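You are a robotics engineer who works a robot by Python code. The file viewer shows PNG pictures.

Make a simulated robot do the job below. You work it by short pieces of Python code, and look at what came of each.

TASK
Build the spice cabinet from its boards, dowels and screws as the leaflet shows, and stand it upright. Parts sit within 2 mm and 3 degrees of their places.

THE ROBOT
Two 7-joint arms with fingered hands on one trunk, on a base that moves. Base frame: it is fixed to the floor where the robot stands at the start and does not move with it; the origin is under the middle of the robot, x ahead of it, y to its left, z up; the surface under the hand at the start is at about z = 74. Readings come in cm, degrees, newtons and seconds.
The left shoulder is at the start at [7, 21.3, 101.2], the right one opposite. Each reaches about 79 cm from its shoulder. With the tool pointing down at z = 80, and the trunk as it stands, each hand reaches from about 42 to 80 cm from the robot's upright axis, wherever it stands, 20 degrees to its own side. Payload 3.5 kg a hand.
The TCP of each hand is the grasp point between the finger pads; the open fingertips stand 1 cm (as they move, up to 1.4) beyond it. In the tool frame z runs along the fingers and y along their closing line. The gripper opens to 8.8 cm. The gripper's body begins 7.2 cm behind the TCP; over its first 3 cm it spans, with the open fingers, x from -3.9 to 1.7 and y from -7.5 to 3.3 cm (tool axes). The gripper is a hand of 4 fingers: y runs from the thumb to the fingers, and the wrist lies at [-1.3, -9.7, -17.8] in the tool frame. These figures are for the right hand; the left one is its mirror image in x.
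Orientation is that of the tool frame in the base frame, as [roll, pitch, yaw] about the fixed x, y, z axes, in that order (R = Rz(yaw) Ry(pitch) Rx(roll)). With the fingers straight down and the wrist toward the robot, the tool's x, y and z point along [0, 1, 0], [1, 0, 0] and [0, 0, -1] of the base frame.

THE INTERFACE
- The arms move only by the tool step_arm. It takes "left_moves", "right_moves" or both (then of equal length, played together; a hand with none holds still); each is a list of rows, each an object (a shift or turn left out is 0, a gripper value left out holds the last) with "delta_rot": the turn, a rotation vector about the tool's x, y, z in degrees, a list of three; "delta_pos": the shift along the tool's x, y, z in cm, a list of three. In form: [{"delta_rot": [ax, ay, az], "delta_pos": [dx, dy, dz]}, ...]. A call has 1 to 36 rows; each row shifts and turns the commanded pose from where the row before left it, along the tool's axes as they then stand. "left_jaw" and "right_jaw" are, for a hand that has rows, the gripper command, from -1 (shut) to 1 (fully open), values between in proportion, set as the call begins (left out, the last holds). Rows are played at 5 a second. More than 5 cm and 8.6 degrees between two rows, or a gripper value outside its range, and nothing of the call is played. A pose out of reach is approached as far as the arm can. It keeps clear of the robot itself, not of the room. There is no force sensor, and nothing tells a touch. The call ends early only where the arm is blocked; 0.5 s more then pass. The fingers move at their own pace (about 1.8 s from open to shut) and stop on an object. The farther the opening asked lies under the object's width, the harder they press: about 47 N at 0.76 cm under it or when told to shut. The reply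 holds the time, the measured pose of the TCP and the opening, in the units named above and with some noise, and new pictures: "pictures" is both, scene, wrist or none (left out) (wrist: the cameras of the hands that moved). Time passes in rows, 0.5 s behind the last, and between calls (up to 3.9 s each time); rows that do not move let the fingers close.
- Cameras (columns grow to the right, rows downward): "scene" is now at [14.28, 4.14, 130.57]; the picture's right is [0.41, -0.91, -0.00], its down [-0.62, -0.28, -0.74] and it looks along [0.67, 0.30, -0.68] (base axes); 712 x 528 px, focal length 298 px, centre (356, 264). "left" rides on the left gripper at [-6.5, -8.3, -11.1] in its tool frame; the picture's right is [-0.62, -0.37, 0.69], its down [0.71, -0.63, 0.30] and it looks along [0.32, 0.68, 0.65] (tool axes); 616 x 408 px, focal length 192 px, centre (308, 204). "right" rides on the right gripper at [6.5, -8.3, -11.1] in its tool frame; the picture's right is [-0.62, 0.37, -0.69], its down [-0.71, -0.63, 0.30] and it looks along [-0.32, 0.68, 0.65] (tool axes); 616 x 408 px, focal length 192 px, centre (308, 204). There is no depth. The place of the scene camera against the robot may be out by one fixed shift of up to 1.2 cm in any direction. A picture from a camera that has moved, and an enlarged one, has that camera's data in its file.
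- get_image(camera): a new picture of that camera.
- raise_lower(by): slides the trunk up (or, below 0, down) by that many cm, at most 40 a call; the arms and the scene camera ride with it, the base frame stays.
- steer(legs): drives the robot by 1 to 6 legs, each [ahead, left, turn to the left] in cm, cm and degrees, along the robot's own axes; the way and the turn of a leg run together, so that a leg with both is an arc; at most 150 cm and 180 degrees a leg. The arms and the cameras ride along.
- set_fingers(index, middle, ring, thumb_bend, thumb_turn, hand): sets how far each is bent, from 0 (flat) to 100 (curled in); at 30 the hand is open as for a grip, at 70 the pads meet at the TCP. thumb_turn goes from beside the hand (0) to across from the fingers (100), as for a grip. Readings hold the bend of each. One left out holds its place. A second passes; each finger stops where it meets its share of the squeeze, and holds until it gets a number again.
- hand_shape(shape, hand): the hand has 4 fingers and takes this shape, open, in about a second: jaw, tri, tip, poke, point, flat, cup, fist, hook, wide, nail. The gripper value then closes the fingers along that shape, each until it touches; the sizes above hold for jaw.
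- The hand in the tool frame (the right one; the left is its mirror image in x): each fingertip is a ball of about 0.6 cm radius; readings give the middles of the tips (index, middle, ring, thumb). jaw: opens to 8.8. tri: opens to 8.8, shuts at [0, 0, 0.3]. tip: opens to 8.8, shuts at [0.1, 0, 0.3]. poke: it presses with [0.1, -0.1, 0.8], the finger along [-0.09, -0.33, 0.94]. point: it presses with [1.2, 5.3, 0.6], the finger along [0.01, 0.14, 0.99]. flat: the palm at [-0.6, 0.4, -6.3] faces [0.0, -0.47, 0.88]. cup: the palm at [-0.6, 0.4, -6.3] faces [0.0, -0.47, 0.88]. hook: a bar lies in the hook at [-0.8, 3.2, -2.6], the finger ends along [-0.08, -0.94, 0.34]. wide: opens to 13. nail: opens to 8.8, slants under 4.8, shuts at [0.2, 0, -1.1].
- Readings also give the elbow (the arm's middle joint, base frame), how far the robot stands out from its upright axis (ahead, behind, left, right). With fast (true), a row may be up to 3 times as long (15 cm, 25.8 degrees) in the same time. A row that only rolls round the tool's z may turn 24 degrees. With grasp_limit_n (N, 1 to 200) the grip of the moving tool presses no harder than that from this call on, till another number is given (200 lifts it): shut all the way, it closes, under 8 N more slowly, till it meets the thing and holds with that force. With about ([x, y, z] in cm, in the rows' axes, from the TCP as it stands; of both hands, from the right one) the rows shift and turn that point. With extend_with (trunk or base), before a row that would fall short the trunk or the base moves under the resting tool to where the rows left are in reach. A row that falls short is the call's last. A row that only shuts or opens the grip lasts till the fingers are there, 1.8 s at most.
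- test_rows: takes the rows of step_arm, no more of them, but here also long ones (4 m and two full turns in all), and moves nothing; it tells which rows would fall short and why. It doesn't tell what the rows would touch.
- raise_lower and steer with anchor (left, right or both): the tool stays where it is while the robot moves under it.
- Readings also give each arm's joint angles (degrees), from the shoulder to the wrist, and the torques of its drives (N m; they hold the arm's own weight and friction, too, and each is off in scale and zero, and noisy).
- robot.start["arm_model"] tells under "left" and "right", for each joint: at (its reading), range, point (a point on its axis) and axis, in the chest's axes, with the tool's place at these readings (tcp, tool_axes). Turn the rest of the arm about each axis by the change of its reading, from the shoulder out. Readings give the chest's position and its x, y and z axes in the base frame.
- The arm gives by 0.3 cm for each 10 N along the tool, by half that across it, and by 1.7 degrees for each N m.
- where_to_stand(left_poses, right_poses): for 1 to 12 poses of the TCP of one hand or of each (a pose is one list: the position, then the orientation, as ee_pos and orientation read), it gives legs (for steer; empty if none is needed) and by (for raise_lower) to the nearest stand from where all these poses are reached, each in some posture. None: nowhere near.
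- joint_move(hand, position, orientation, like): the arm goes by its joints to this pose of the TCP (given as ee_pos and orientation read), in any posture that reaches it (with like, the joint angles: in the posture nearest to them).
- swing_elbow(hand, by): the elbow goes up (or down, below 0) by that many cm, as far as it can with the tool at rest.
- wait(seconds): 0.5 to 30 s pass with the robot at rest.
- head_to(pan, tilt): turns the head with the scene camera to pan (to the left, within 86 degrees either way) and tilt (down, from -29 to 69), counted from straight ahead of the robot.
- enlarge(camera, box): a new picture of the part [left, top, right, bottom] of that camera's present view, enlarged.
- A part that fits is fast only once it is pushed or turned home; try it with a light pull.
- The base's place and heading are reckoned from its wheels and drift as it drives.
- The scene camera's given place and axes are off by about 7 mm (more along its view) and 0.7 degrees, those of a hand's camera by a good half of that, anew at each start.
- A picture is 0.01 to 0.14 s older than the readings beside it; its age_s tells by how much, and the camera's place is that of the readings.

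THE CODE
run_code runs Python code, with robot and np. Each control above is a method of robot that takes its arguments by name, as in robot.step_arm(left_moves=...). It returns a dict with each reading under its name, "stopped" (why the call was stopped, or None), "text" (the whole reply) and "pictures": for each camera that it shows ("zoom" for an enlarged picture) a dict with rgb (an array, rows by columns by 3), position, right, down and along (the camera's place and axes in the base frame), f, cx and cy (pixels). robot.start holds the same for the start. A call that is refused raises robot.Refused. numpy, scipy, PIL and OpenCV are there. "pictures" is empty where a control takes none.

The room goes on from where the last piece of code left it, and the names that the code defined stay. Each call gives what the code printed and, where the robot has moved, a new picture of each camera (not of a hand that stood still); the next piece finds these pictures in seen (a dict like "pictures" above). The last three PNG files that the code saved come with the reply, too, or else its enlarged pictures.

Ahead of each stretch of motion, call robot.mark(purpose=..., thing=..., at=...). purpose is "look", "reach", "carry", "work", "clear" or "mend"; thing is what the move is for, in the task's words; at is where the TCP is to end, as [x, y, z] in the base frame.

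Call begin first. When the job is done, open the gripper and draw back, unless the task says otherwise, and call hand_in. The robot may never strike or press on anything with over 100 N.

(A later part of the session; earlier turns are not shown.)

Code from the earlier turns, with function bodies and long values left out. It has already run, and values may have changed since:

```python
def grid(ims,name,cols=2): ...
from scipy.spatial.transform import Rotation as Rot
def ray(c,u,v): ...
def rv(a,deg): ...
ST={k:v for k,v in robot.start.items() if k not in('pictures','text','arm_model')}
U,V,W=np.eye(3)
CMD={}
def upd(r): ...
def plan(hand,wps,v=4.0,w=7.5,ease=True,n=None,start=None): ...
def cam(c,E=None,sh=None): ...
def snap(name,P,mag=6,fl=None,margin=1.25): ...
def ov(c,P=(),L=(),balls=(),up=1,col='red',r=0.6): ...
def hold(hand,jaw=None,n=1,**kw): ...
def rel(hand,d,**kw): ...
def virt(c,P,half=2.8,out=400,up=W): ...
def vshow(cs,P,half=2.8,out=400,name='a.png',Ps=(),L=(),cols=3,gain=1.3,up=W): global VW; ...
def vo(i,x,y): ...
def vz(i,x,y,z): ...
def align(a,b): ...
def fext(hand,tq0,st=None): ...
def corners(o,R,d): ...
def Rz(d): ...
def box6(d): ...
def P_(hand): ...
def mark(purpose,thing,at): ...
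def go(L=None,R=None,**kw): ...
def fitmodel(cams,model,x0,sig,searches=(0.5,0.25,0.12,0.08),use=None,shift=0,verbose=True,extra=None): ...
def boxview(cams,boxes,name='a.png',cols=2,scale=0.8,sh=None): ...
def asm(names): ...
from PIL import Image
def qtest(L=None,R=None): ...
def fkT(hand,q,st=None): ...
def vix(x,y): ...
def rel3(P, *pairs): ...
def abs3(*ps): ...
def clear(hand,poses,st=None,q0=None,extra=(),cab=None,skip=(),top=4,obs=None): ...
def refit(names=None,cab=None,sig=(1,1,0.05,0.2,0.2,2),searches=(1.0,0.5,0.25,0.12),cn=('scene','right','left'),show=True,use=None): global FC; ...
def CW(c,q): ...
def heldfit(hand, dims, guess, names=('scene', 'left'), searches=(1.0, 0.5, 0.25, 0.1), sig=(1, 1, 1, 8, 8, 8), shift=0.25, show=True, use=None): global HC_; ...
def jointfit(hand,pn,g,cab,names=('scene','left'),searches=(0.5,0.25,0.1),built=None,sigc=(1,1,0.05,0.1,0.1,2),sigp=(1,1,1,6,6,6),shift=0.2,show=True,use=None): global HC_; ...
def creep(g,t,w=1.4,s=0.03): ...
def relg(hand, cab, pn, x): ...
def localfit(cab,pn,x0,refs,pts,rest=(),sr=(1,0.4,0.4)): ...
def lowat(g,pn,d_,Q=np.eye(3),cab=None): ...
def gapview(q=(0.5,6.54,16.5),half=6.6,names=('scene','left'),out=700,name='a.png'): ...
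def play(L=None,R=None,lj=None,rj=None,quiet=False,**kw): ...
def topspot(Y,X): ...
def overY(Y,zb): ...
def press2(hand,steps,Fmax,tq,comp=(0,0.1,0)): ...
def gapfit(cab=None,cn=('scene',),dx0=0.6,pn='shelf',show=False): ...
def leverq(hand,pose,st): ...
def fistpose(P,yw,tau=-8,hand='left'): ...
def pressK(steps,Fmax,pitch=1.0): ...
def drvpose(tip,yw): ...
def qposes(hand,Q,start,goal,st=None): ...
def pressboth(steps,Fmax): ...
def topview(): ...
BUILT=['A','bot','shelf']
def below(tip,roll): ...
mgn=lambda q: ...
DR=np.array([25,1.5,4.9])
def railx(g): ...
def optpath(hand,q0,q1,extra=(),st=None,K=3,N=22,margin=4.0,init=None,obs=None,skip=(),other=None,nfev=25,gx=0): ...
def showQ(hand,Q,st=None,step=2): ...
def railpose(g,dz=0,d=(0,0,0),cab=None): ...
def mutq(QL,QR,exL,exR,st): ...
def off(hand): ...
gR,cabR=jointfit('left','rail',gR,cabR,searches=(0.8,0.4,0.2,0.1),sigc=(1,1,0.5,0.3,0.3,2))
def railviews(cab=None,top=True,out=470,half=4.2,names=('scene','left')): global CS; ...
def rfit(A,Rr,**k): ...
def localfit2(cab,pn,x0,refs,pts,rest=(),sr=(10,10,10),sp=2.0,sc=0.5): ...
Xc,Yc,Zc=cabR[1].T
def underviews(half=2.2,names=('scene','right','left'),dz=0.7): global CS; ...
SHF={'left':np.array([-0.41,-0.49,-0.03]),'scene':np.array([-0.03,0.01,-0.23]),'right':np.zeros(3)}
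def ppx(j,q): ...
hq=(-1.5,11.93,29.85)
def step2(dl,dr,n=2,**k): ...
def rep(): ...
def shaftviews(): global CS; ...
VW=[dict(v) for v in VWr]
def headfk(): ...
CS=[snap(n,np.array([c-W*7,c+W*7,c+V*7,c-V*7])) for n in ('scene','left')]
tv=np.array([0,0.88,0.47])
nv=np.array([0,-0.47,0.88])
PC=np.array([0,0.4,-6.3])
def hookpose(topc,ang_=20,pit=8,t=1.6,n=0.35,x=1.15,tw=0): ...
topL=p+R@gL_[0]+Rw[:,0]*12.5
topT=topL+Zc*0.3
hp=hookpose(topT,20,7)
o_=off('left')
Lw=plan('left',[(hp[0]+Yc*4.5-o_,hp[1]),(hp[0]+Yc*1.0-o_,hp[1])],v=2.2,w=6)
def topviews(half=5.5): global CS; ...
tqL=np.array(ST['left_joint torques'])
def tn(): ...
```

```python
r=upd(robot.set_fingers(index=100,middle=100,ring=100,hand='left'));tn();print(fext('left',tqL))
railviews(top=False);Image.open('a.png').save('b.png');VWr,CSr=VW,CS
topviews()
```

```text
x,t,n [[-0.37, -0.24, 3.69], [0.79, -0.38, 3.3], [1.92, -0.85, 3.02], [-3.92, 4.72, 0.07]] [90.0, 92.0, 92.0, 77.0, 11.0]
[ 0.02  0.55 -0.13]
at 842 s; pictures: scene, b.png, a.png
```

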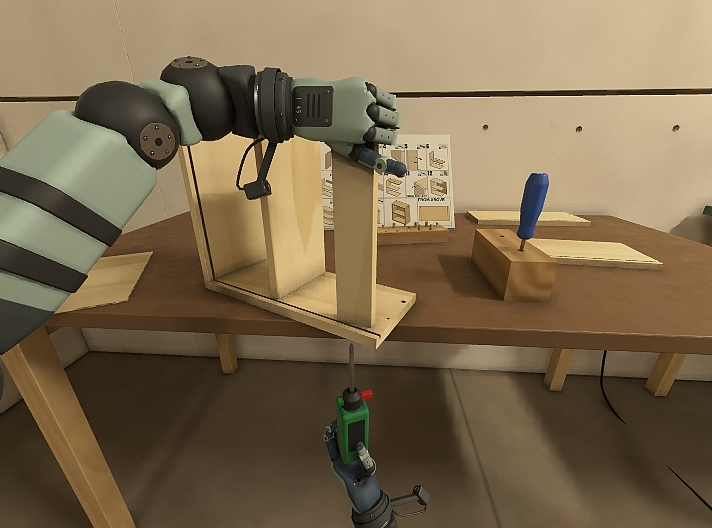

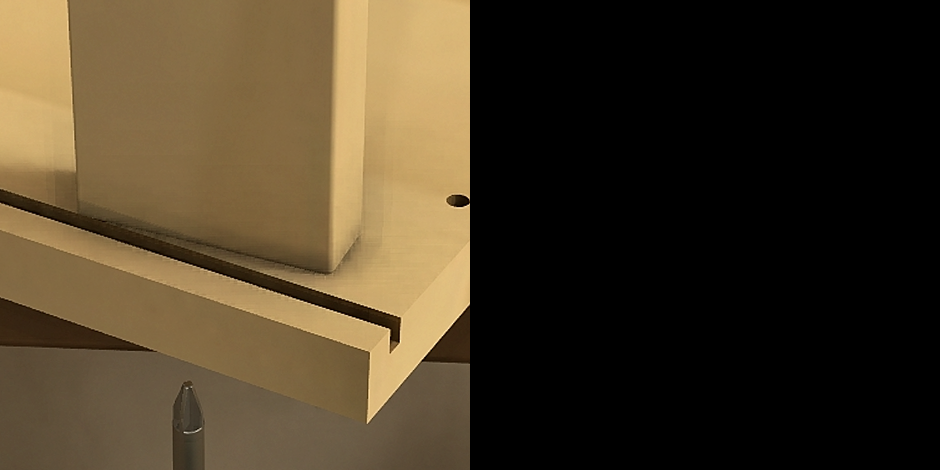

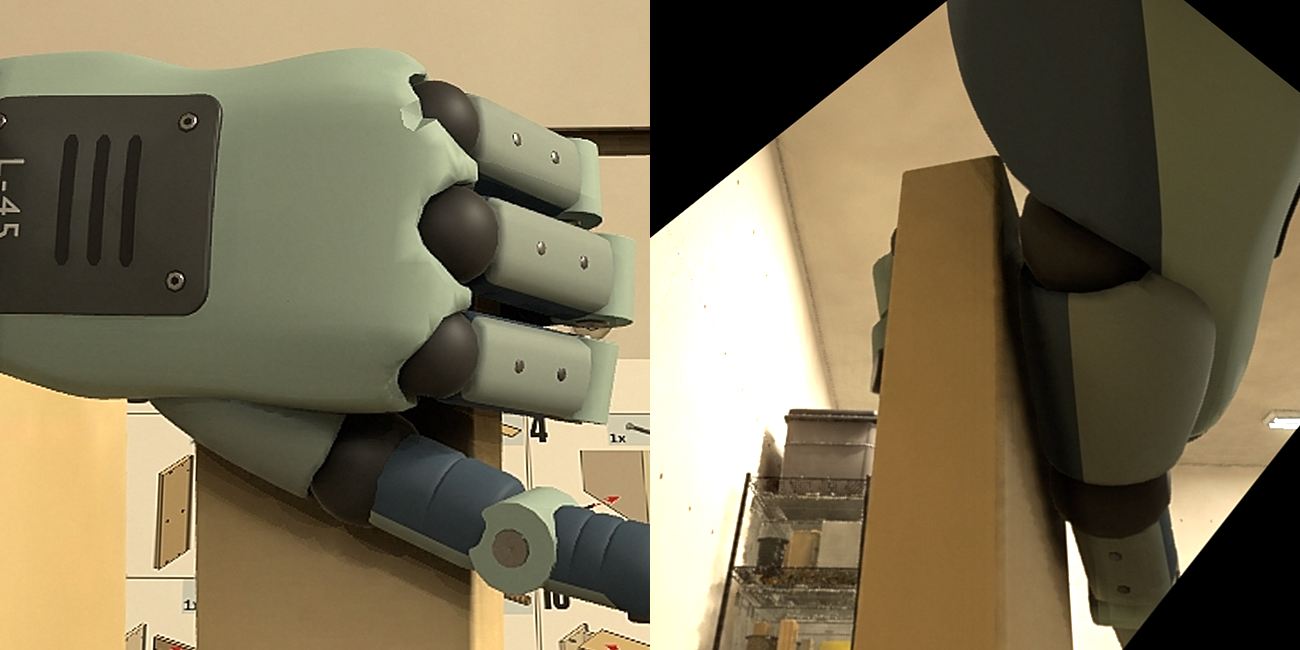

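```python
r=upd(robot.wait(seconds=0.5));tn();print(fext('left',tqL))
p,R=P_('left');Rw=Rz(9)@cabR[1];c0=topL+np.array([-0.15,0.1,-12.5])
gL_=heldfit('left',DR,(R.T@(c0-p),R.T@Rw),names=('left',),shift=0,searches=(0.5,0.3,0.15,0.1))
C=corners(gL_[0]-gL_[1]@DR/2,gL_[1],DR)-PC;print(np.c_[C[:,0],C@tv,C@nv][4:].round(2));print(np.degrees(Rot.from_matrix(cabR[1].T@R@gL_[1]).as_rotvec()).round(1))
Image.open('a.png').save('b.png');topviews()
```

```text
x,t,n [[-0.42, -0.05, 2.34], [0.76, -0.27, 2.04], [2.11, -0.56, 1.45], [-4.04, 4.62, -0.37]] [96.0, 98.0, 100.0, 75.0, 5.0]
[-0.93  1.55 -2.09]
fit [49.52 13.02 87.96 -0.23 -2.29 -1.88] n 15 inl 14 edges 3 sd [0.21 0.73 0.22 4.12 0.82 4.77] shift 
in hand [-11.24  -1.95  -4.36] [-1.8  1.7  1.7]
[[ 1.19 -3.7   1.51]
 [ 1.23  1.18  1.43]
 [ 0.94 -3.73  0.04]
 [ 0.98  1.16 -0.05]]
[ 7.1 -0.6  2.2]
at 843 s; pictures: scene, b.png, a.png
```

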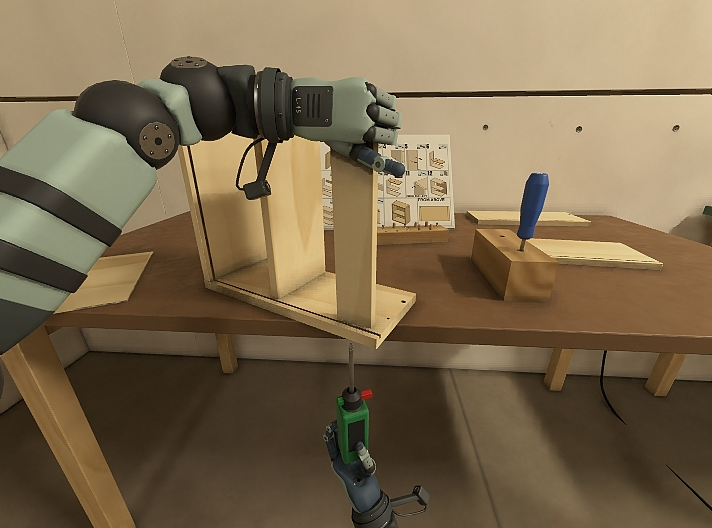

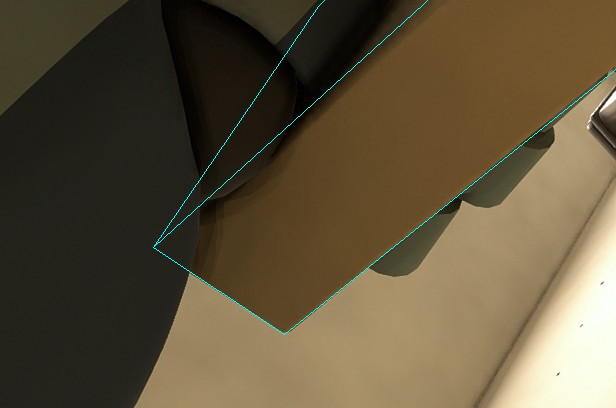

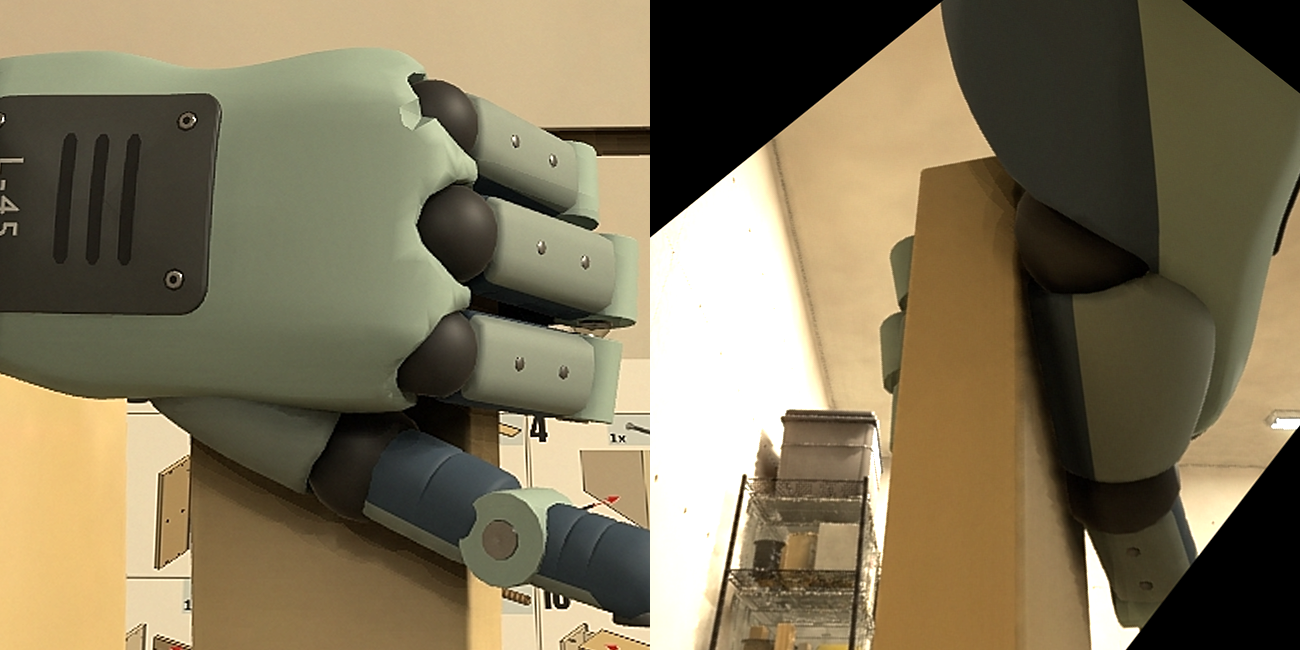

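```python
railviews(top=False,names=('scene',),out=900)
p,R=CMD['left'];piv=np.array([49.03,13.1,100.5])+Zc*0.3-off('left')
for yw in (-6,-8,-10):
    Q=Rz(yw);ps=(piv+Q@(p-piv)-Yc*0.7-Zc*0.12-W*0.4,Q@R);print(yw,qtest(L=[ps]));clear('left',[(ps[0]+off('left')-np.array([0.2,0.3,0]),ps[1])],cab=cabR)
```

```text
-6 (True, 'every row is in reach ')
left ikerr 0.0 [(0.7, 'shelf', 'wrist', 0), (10.7, 'bot', 'wrist', 0), (15.0, 'A', 'cam', 0), (16.4, 'table', 'cam', 0)] q [131, 14, 89, 40, 0, -68, -133]
-8 (True, 'every row is in reach ')
left ikerr 0.0 [(0.3, 'shelf', 'wrist', 0), (10.3, 'bot', 'wrist', 0), (15.0, 'A', 'cam', 0), (16.4, 'table', 'cam', 0)] q [130, 12, 90, 37, -1, -71, -133]
-10 (True, 'every row is in reach ')
left ikerr 0.0 [(-0.2, 'shelf', 'wrist', 0), (10.0, 'bot', 'wrist', 0), (15.0, 'A', 'cam', 0), (16.4, 'table', 'cam', 0)] q [129, 10, 91, 33, -2, -75, -133]
at 843 s; pictures: scene, a.png
```

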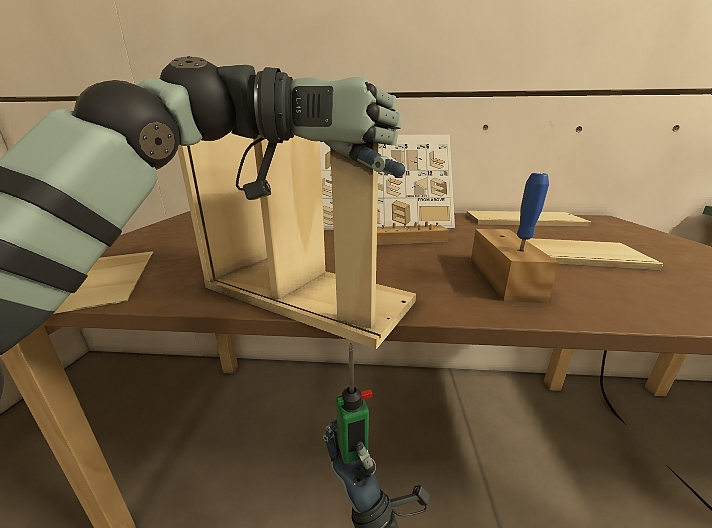

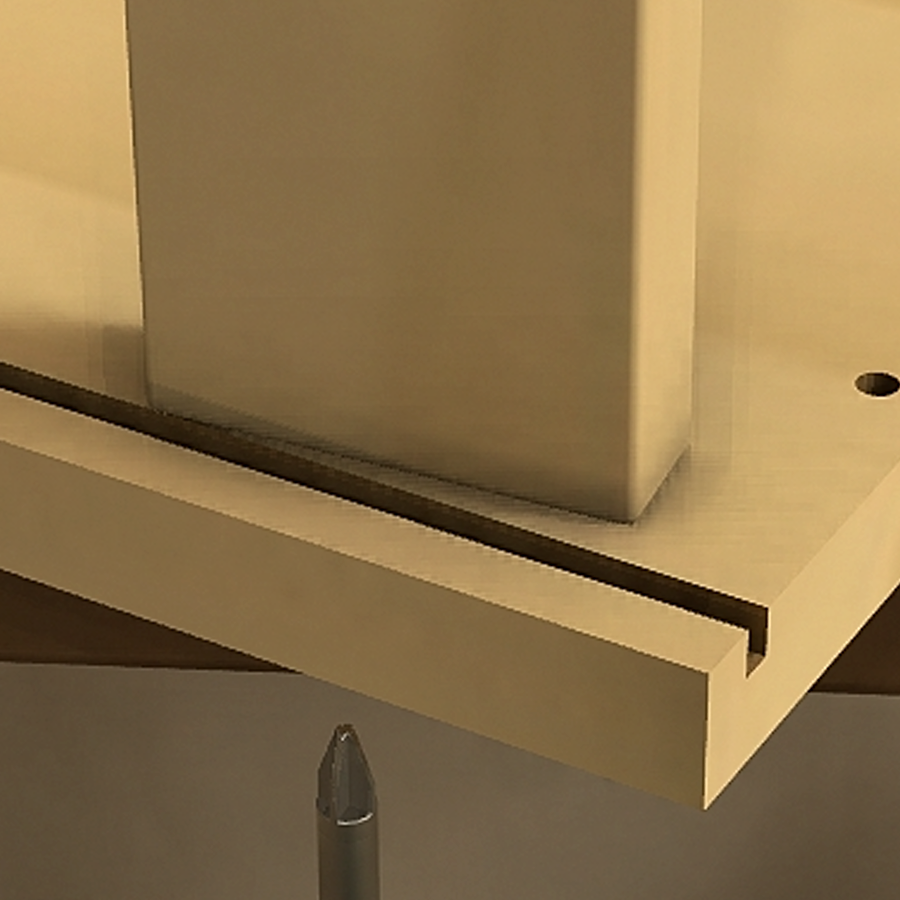

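```python
x=rfit([('c',707,674),('cb',705,810),('sT',878,384),('g1',768,608),('g2',749,630)],[('lbr',631,523),('lbl',148,405),('lfr',692,448)],rest=[((0,11.93,27.4),0),((0,11.93,32.3),0)],sr=(20,1,1))
print(ST['left_elbow'],P_('left'))
p,R,J=fkT('left',np.array(ST['left_joint angles']));print([(cabR[1].T@(j-cabR[0])).round(1) for j in J[3:]])
c=CW(cabR,(25,12.67,16));Image.fromarray(snap('scene',np.array([c-W*10,c+W*8,c+V*14,c-V*14]))['rgb']).resize((1424,1056),Image.LANCZOS).save('a.png')
```

```text
low [ 0.   -0.12 -0.02] rot [ 5.35  0.01 -0.46] sd [0.01 0.05 0.04 0.92 0.17 0.93] max 0.8 cost 1.5 {'scene': [-0.0, 0.06, -0.35]}
[11.41, 45.2, 84.28] (array([52.55,  8.  , 98.67]), array([[ 0.12, -0.7 ,  0.7 ],
       [-0.05, -0.71, -0.7 ],
       [ 0.99,  0.05, -0.12]]))
[array([ 8.8, 43.5, 17.2]), array([23.7, 26.9, 17.4]), array([26.4, 20.2, 17.6]), array([26.1, 17.3, 22.2])]
at 843 s; pictures: a.png
```

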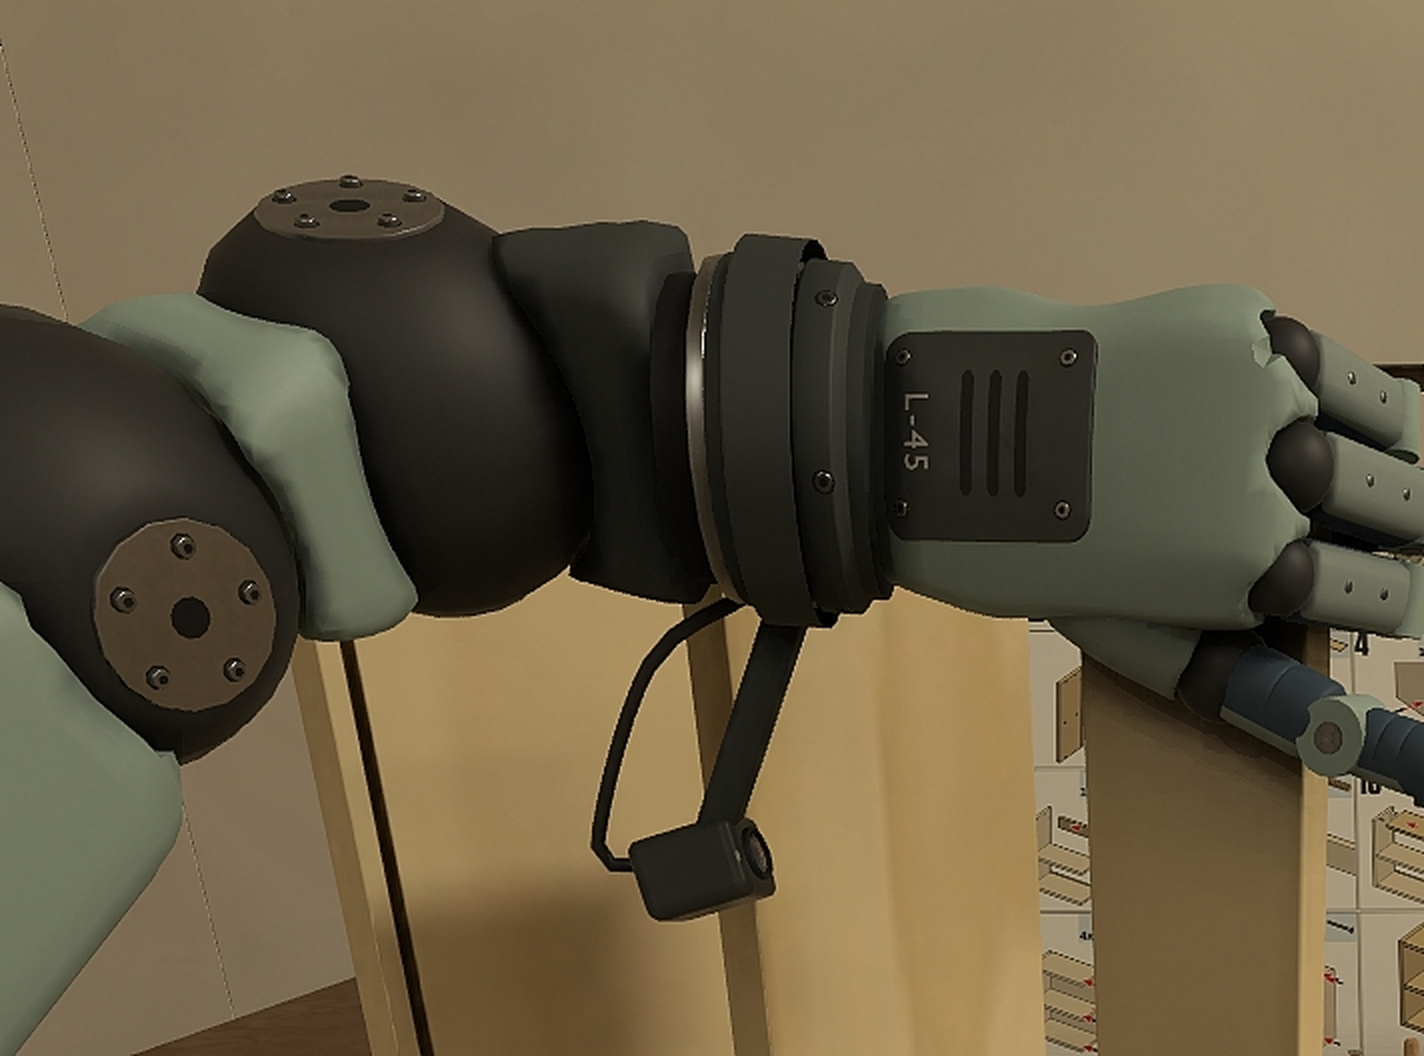

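```python
mark('work','rail',CMD['left'][0])
p,R=CMD['left'];Q=Rz(-6.5);ps=(piv+Q@(p-piv)-Yc*0.7-Zc*0.12,Q@R)
play(L=plan('left',[ps],n=3,ease=False));tqL=np.array(ST['left_joint torques']);zL0=P_('left')[0][2]
for s in (0.6,0.5):
    rel('left',-W*s,n=2,quiet=True);print('dz %.2f'%(P_('left')[0][2]-zL0),fext('left',tqL).round(1));tn()
railviews(top=False,names=('scene',),out=700);Image.open('a.png').save('b.png');VWr,CSr=VW,CS
topviews()
```

```text
left at [52.69  7.38 98.57] dev [-0.32 -0.07 -0.1 ] rot [0.6 0.8 0.1] open 5.1 q [132, 9, 93, 31, 14, -73, -144]
dz -0.06 [-0.8  2.5 12.1]
x,t,n [[-0.41, -0.04, 2.06], [0.84, -0.1, 1.87], [2.11, -0.56, 1.45], [-3.79, 4.67, -0.76]] [97.0, 99.0, 100.0, 76.0, 3.0]
dz -0.34 [-1.4  3.  17.2]
x,t,n [[-0.49, -0.08, 2.02], [0.81, -0.1, 1.78], [2.11, -0.56, 1.45], [-3.71, 4.58, -1.31]] [98.0, 100.0, 100.0, 73.0, 0.0]
at 846 s; pictures: scene, left, b.png, a.png
```

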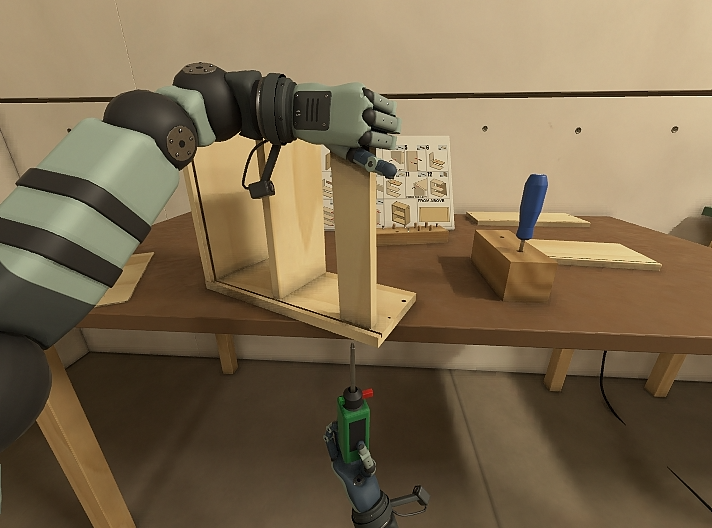

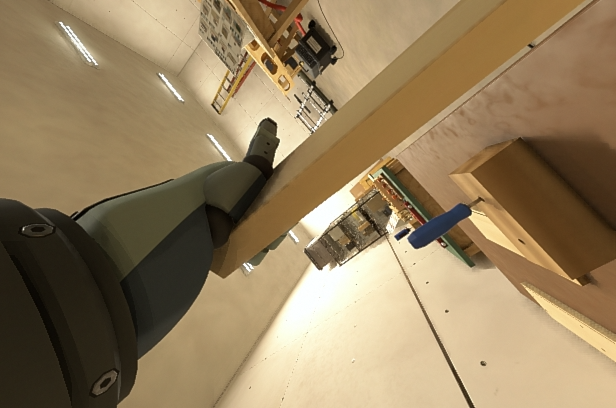

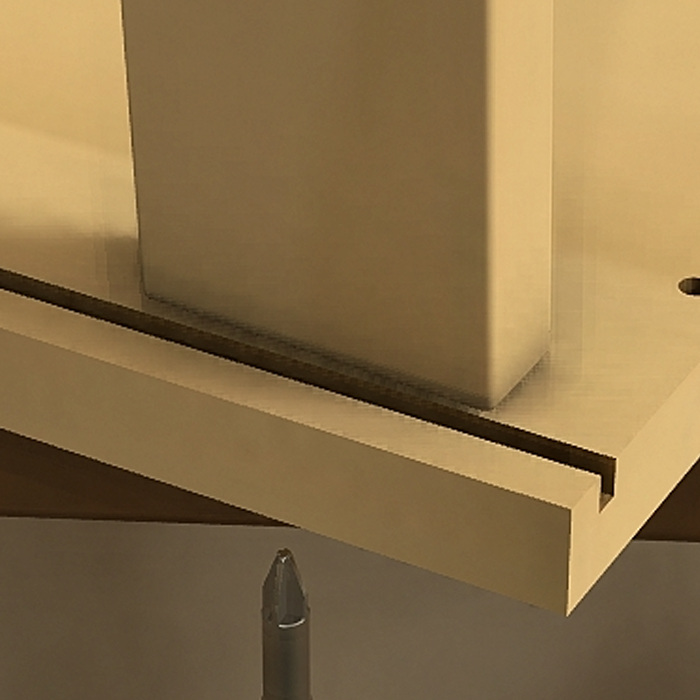

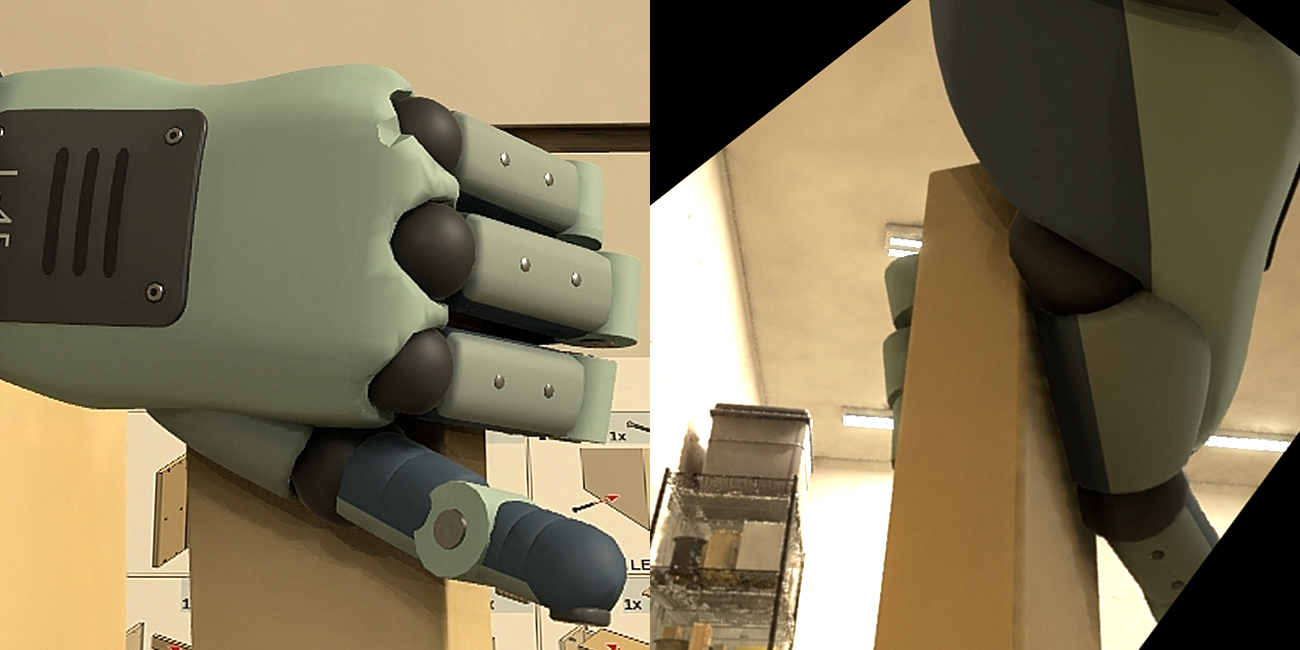

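```python
cabN=refit(cab=cabR,cn=('scene',),sig=(1,1,0.3,0.1,0.1,2),searches=(0.8,0.4,0.2,0.1),show=False);print(cabN[0]-cabR[0],CW(cabN,(0,11.93,29.85))-CW(cabR,(0,11.93,29.85)))
m=box6(DR);m.R0=rv(cabN[1][:,2],2)@cabN[1];x0=np.r_[CW(cabN,(12.5,12.3,29.85)),0,0,0]
ma_=asm(BUILT);ma_.R0=cabN[1]
cs=[snap('scene',CW(cabN,[(23,12,27),(23,12,33),(-1.5,14,34),(0,14,24)]),margin=1.05)]
def mod(x):
    o,R=x[:3],Rot.from_rotvec(np.radians(x[3:6])).as_matrix()@cabN[1];Q=R@Rot.from_rotvec(np.radians(x[8:11])).as_matrix();foot=o+R@np.array([0,11.93+x[6],29.85+x[7]])
    return ma_(x[:6])+[(foot-Q@np.array([0,0.75,2.45]),Q,DR)]
x=fitmodel(cs,mod,np.r_[cabN[0],0,0,0,-0.1,0,0,0,2],[.3,.3,.3,.05,.05,.3,.1,.1,3,2,2],(0.5,0.25,0.12,0.08));boxview(cs,mod(x),scale=1.6)
```

```text
fit [72.91 34.19 75.65 -0.06 -0.01  0.33] n 404 inl 292 edges 17 sd [0.03 0.02 0.03 0.05 0.08 0.06] shift 
yaw -24.39
[ 0.36 -0.07  0.22] [ 0.49 -0.21  0.24]
fit [72.89 34.18 75.67  0.   -0.02 -0.03 -0.1   0.01 -1.54  0.09  2.76] n 463 inl 379 edges 20 sd [0.02 0.02 0.02 0.04 0.05 0.06 0.06 0.03 0.63 0.52 0.85] shift
at 846 s; pictures: a.png
```

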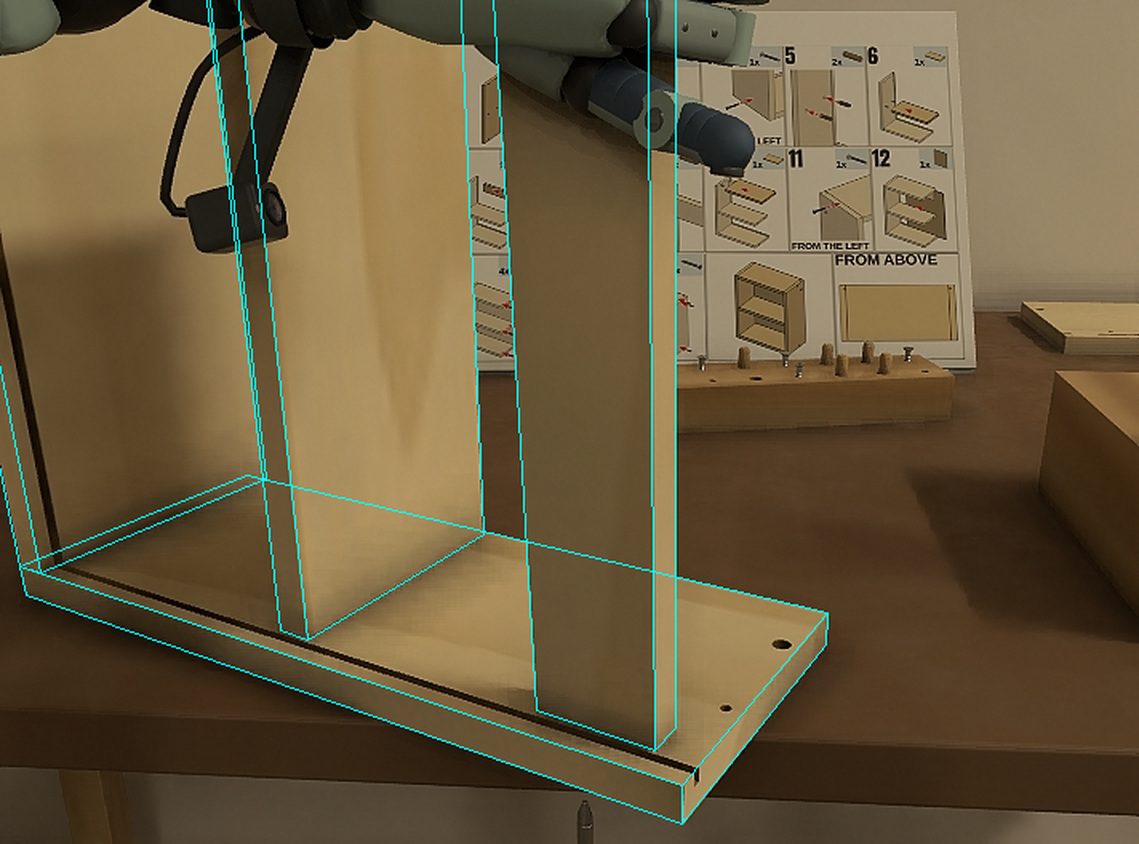

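```python
cabR=(x[:3],Rot.from_rotvec(np.radians(x[3:6])).as_matrix()@cabN[1]);Xc,Yc,Zc=cabR[1].T
SHF['scene']=np.zeros(3);footL=CW(cabR,(0,11.93,29.85))+[0.3,0.55,-0.2]
p,R=CMD['left'];Q=rv(Zc,-2.2);ps=(footL+Q@(p-footL)+W*0.3,Q@R)
go(L=plan('left',[ps],n=3,ease=False));print(fext('left',tqL).round(1));tn()
hR=CW(cabR,hq)+[0.45,0.35,0]
P=hR-W*5;CS=[snap('scene',np.array([P-W*7,P+W*6,P+V*3,P-V*3])),snap('right',np.array([hR,hR-W*6,hR+V*2,hR-V*2,hR+U*2,hR-U*2]))]
vshow(CS,[P,hR-W*2],half=7,out=700);VW[1]=dict(virt(CS[1],hR-W*2,3,700,W),off=np.array([700,0]))
grid([ov(dict(v,rgb=np.clip(v['rgb']*1.5,0,255).astype(np.uint8)),L=[np.array([CW(cabR,hq),CW(cabR,hq)-W*14])] if c['name']=='scene' else []) for v,c in zip(VW,CS)],'a.png',2)
```

```text
left at [53.09  7.11 97.88] dev [-0.68  0.    0.21] rot [1.3 0.9 0.2] open 5.09 q [132, 6, 92, 25, 18, -77, -146]
[-0.1 -1.3  7.6]
x,t,n [[-0.49, -0.08, 2.02], [0.81, -0.1, 1.78], [2.11, -0.56, 1.45], [-3.8, 4.64, -1.26]] [98.0, 100.0, 100.0, 74.0, 0.0]
at 847 s; pictures: scene, left, a.png
```

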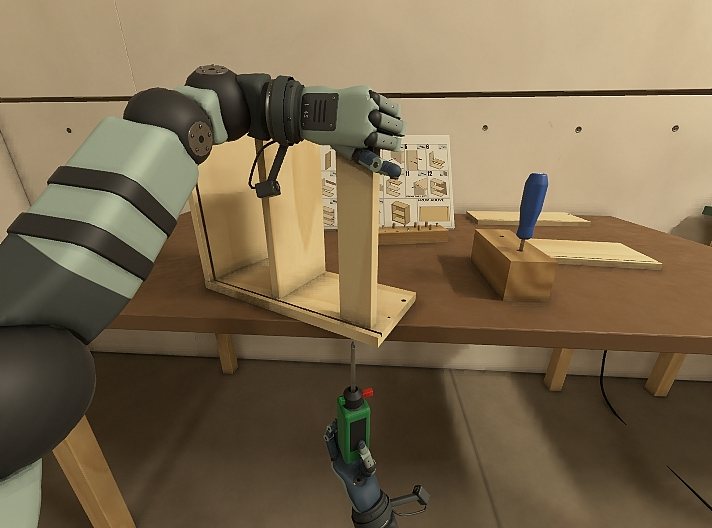

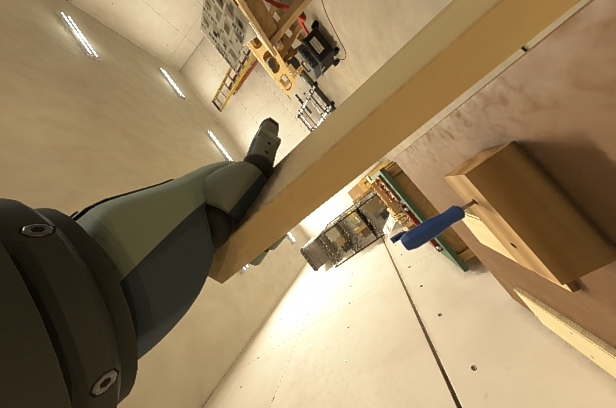

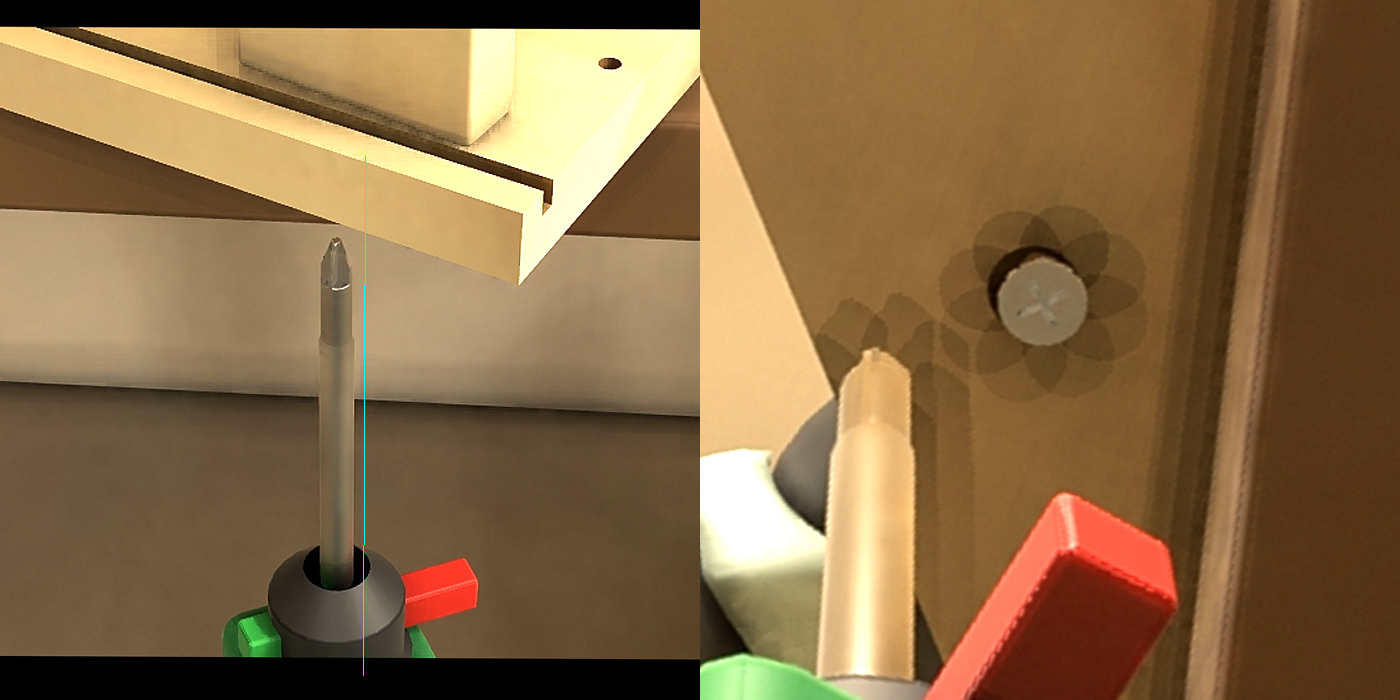

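```python
def axis2(*segs):
    ns=[]
    for a,b in segs:
        v,x1,y1=vo(vix(*a),*a);_,x2,y2=vo(vix(*b),*b);k=cam(v);n=np.cross(ray(k,x1,y1)[1],ray(k,x2,y2)[1]);ns.append(n/np.linalg.norm(n))
    a=np.linalg.svd(np.array(ns))[2][-1];a*=np.sign(a[2]);print('axis',a.round(3));return a
a=axis2(((336,238),(336,580)),((873,352),(866,680)))
hp_=ppx(0,(-2.4,11.83,29.85));print(hp_)
d=rel3(hR-W*1.3,((336,238),tuple(hp_)),((873,352),(1042,303)))
T=abs3((336,238),(873,352));p,R=P_('right');print('BT',R.T@(T-p),'BA',R.T@a)
print(vz(1,1034,288,74.1),hR)
```

```text
axis [-0.04 -0.01  1.  ]
[368.42 193.15]
rel [ 1.42 -0.52  0.02] res [ 0.05 -0.02 -0.02  0.05]
abs (array([48.67, 12.53, 72.95]), array([0.16, 0.16]))
BT [-3.11 -1.06 17.59] BA [-0.11 -0.04  0.99]
[50.   12.38 74.1 ] [50.14 12.28 74.21]
at 847 s; pictures: none, as the robot has not moved
```

```python
BT=R.T@(T-p);BA=R.T@a
pc,Rc=CMD['right'];Q=align(a,W);piv=T+(pc-p);g_=(piv+Q@(pc-piv)+d-W*0.6,Q@Rc)
mark('reach','screw head',g_[0])
go(R=plan('right',[(pc-W*0.6,Rc),g_],n=4,ease=False))
def headviews():
    global CS
    P=hR-W*5;CS=[snap('scene',np.array([P-W*7,P+W*6,P+V*3,P-V*3])),snap('right',np.array([hR,hR-W*6,hR+V*2,hR-V*2,hR+U*2,hR-U*2]))]
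    vshow(CS,[P,hR-W*2],half=7,out=700);VW[1]=dict(virt(CS[1],hR-W*2,3,700,W),off=np.array([700,0]))
    grid([ov(dict(v,rgb=np.clip(v['rgb']*1.5,0,255).astype(np.uint8)),L=[np.array([CW(cabR,hq),CW(cabR,hq)-W*14])] if c['name']=='scene' else []) for v,c in zip(VW,CS)],'a.png',2)
headviews()
```

```text
right at [51.25 11.47 54.59] dev [-0.08 -0.08 -0.17] rot [ 0.2 -0.1 -0.1] open 2.37 q [22, 10, 128, 86, -34, -39, 40]
at 849 s; pictures: scene, right, a.png
```

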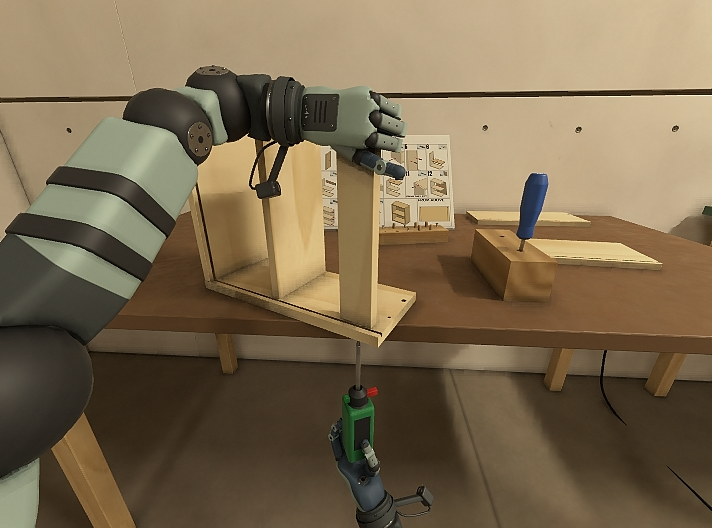

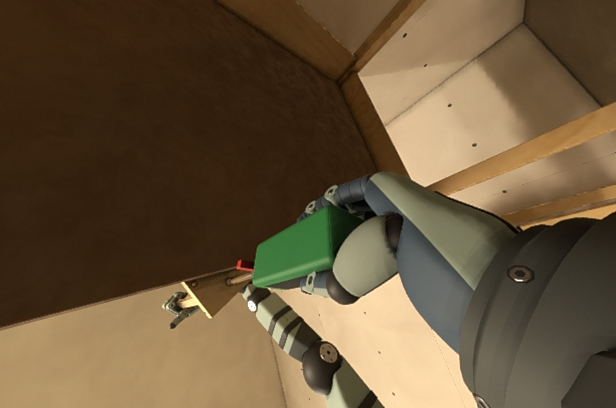

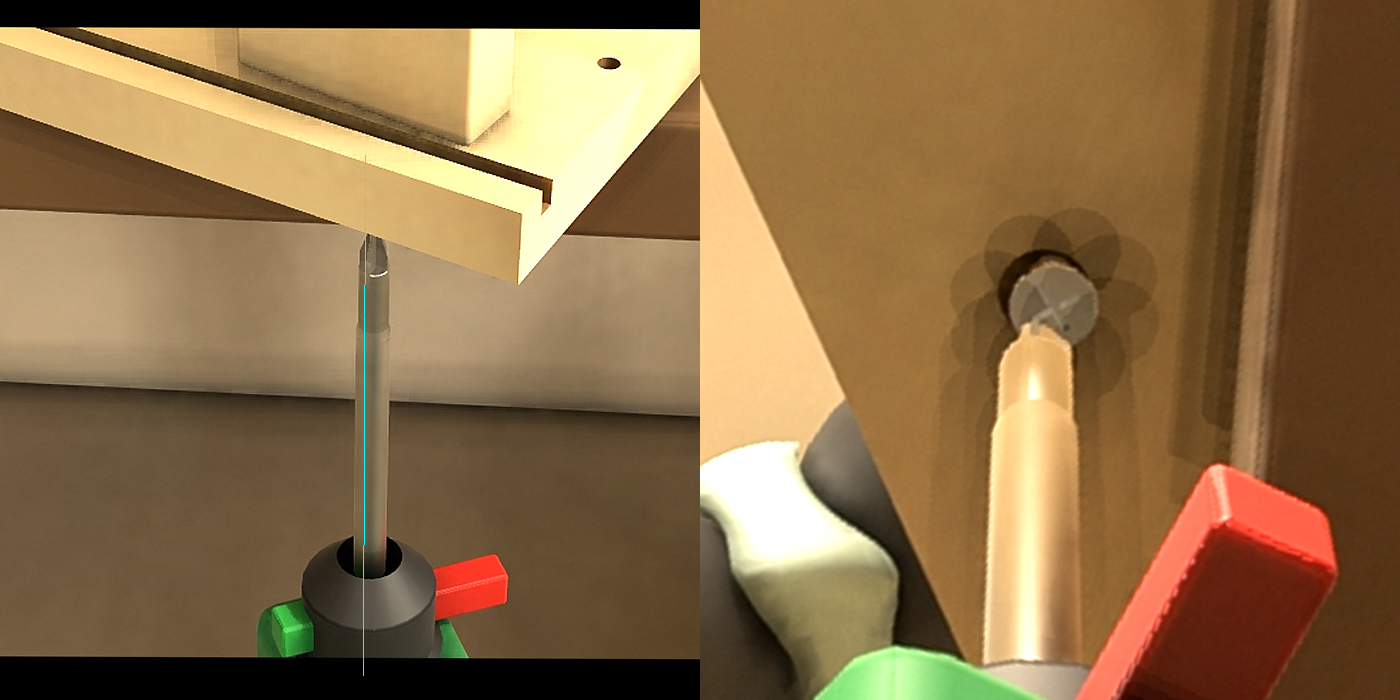

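```python
d=rel3(hR-W*1.3,((374,229),tuple(ppx(0,(-2.4,11.85,29.85)))),((1036,328),(1054,303)))
tqR=np.array(ST['right_joint torques'])
pc,Rc=CMD['right']
mark('work','screw into rail',pc+W*2)
play(R=[(pc+d*[1,1,0.3],Rc),(pc+d*[1,1,0.8],Rc),(pc+d+W*0.55,Rc)],quiet=True);rep()
headviews()
```

```text
rel [0.14 0.09 0.77] res [ 0.04 -0.02 -0.02  0.04]
zR 55.59 (cmd 56.08) zL 97.82 FR [ 2.1  0.9 -4.3] MzR -0.26 FL [ 0.6 -0.8  8.5] MzL -0.71 t 849.6
   L [[-0.39, -0.71, -4.7], [0.75, -0.63, -4.87], [2.09, -0.63, -5.35], [-3.89, 5.01, -5.16]] R [[0.55, 1.32, 0.16], [-0.84, 2.12, 0.33], [-2.35, 2.71, 0.08], [-2.23, -2.52, -0.31]]
at 850 s; pictures: scene, right, left, a.png
```

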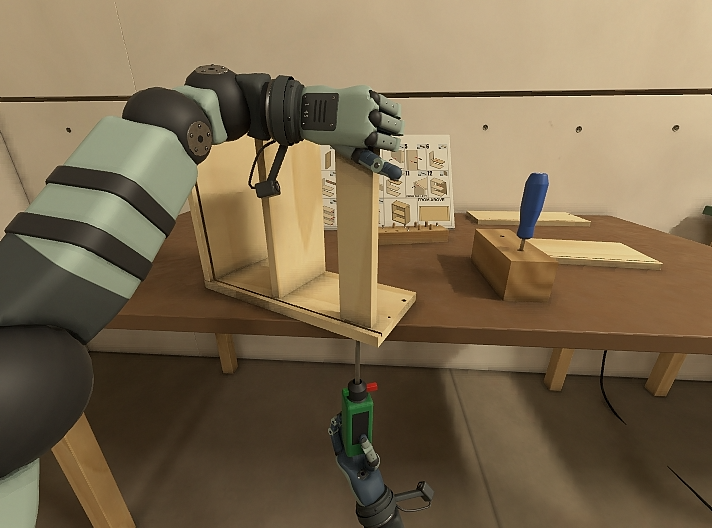

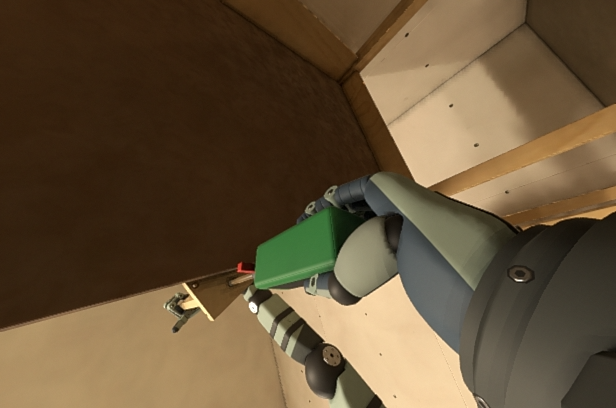

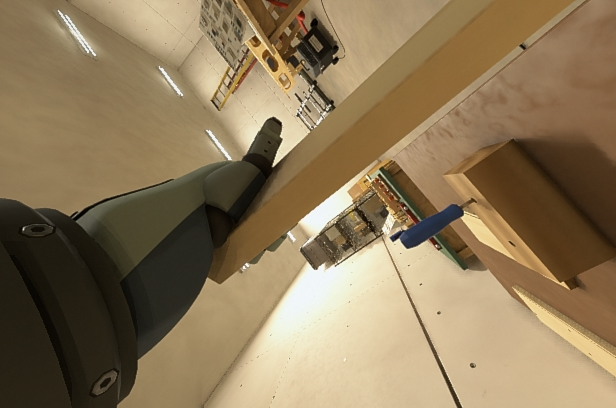

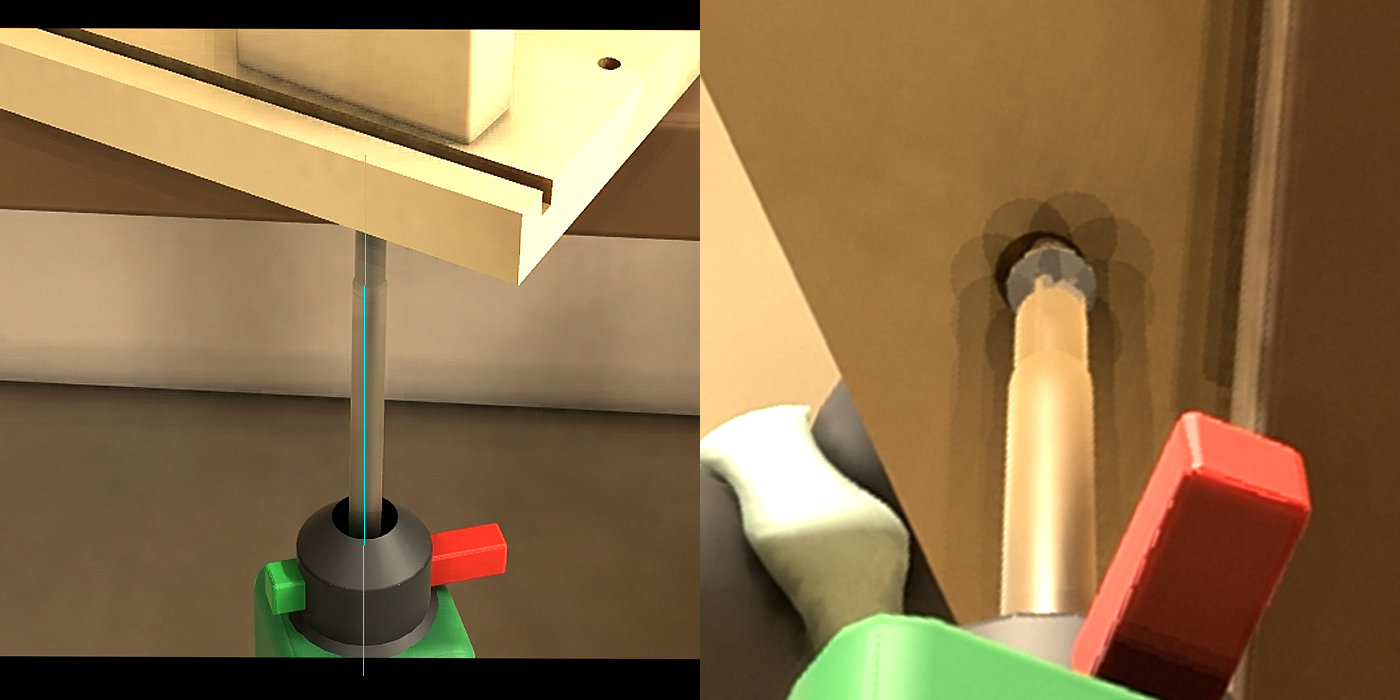

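```python
step2(-1.0,1.1,n=3);step2(-0.3,0.45,n=2);tn()
headviews()
```

```text
zR 56.44 (cmd 57.18) zL 96.96 FR [  4.    0.4 -14.9] MzR -0.44 FL [0.9 0.3 9.7] MzL -0.11 t 850.6
   L [[-0.45, -0.5, -4.38], [0.85, -0.44, -4.5], [2.05, -1.12, -4.89], [-3.85, 4.74, -4.31]] R [[0.5, 1.15, 0.26], [-0.65, 2.1, 0.35], [-2.3, 2.75, -0.01], [-2.74, -2.19, -0.49]]
zR 56.57 (cmd 57.63) zL 96.78 FR [  3.6  -0.9 -21.8] MzR -0.28 FL [-0.4  1.  13.1] MzL 0.54 t 851.5
   L [[-0.42, -0.59, -4.76], [0.88, -0.69, -4.81], [2.24, -0.69, -5.22], [-3.8, 5.0, -4.76]] R [[0.47, 1.24, 0.07], [-0.65, 2.1, 0.35], [-2.4, 2.89, -0.03], [-2.91, -2.16, -0.6]]
x,t,n [[-0.42, -0.15, 1.82], [0.88, -0.26, 1.82], [2.24, -0.45, 1.46], [-3.8, 4.77, -0.81]] [99.0, 100.0, 100.0, 73.0, 0.0]
at 852 s; pictures: scene, right, left, a.png
```

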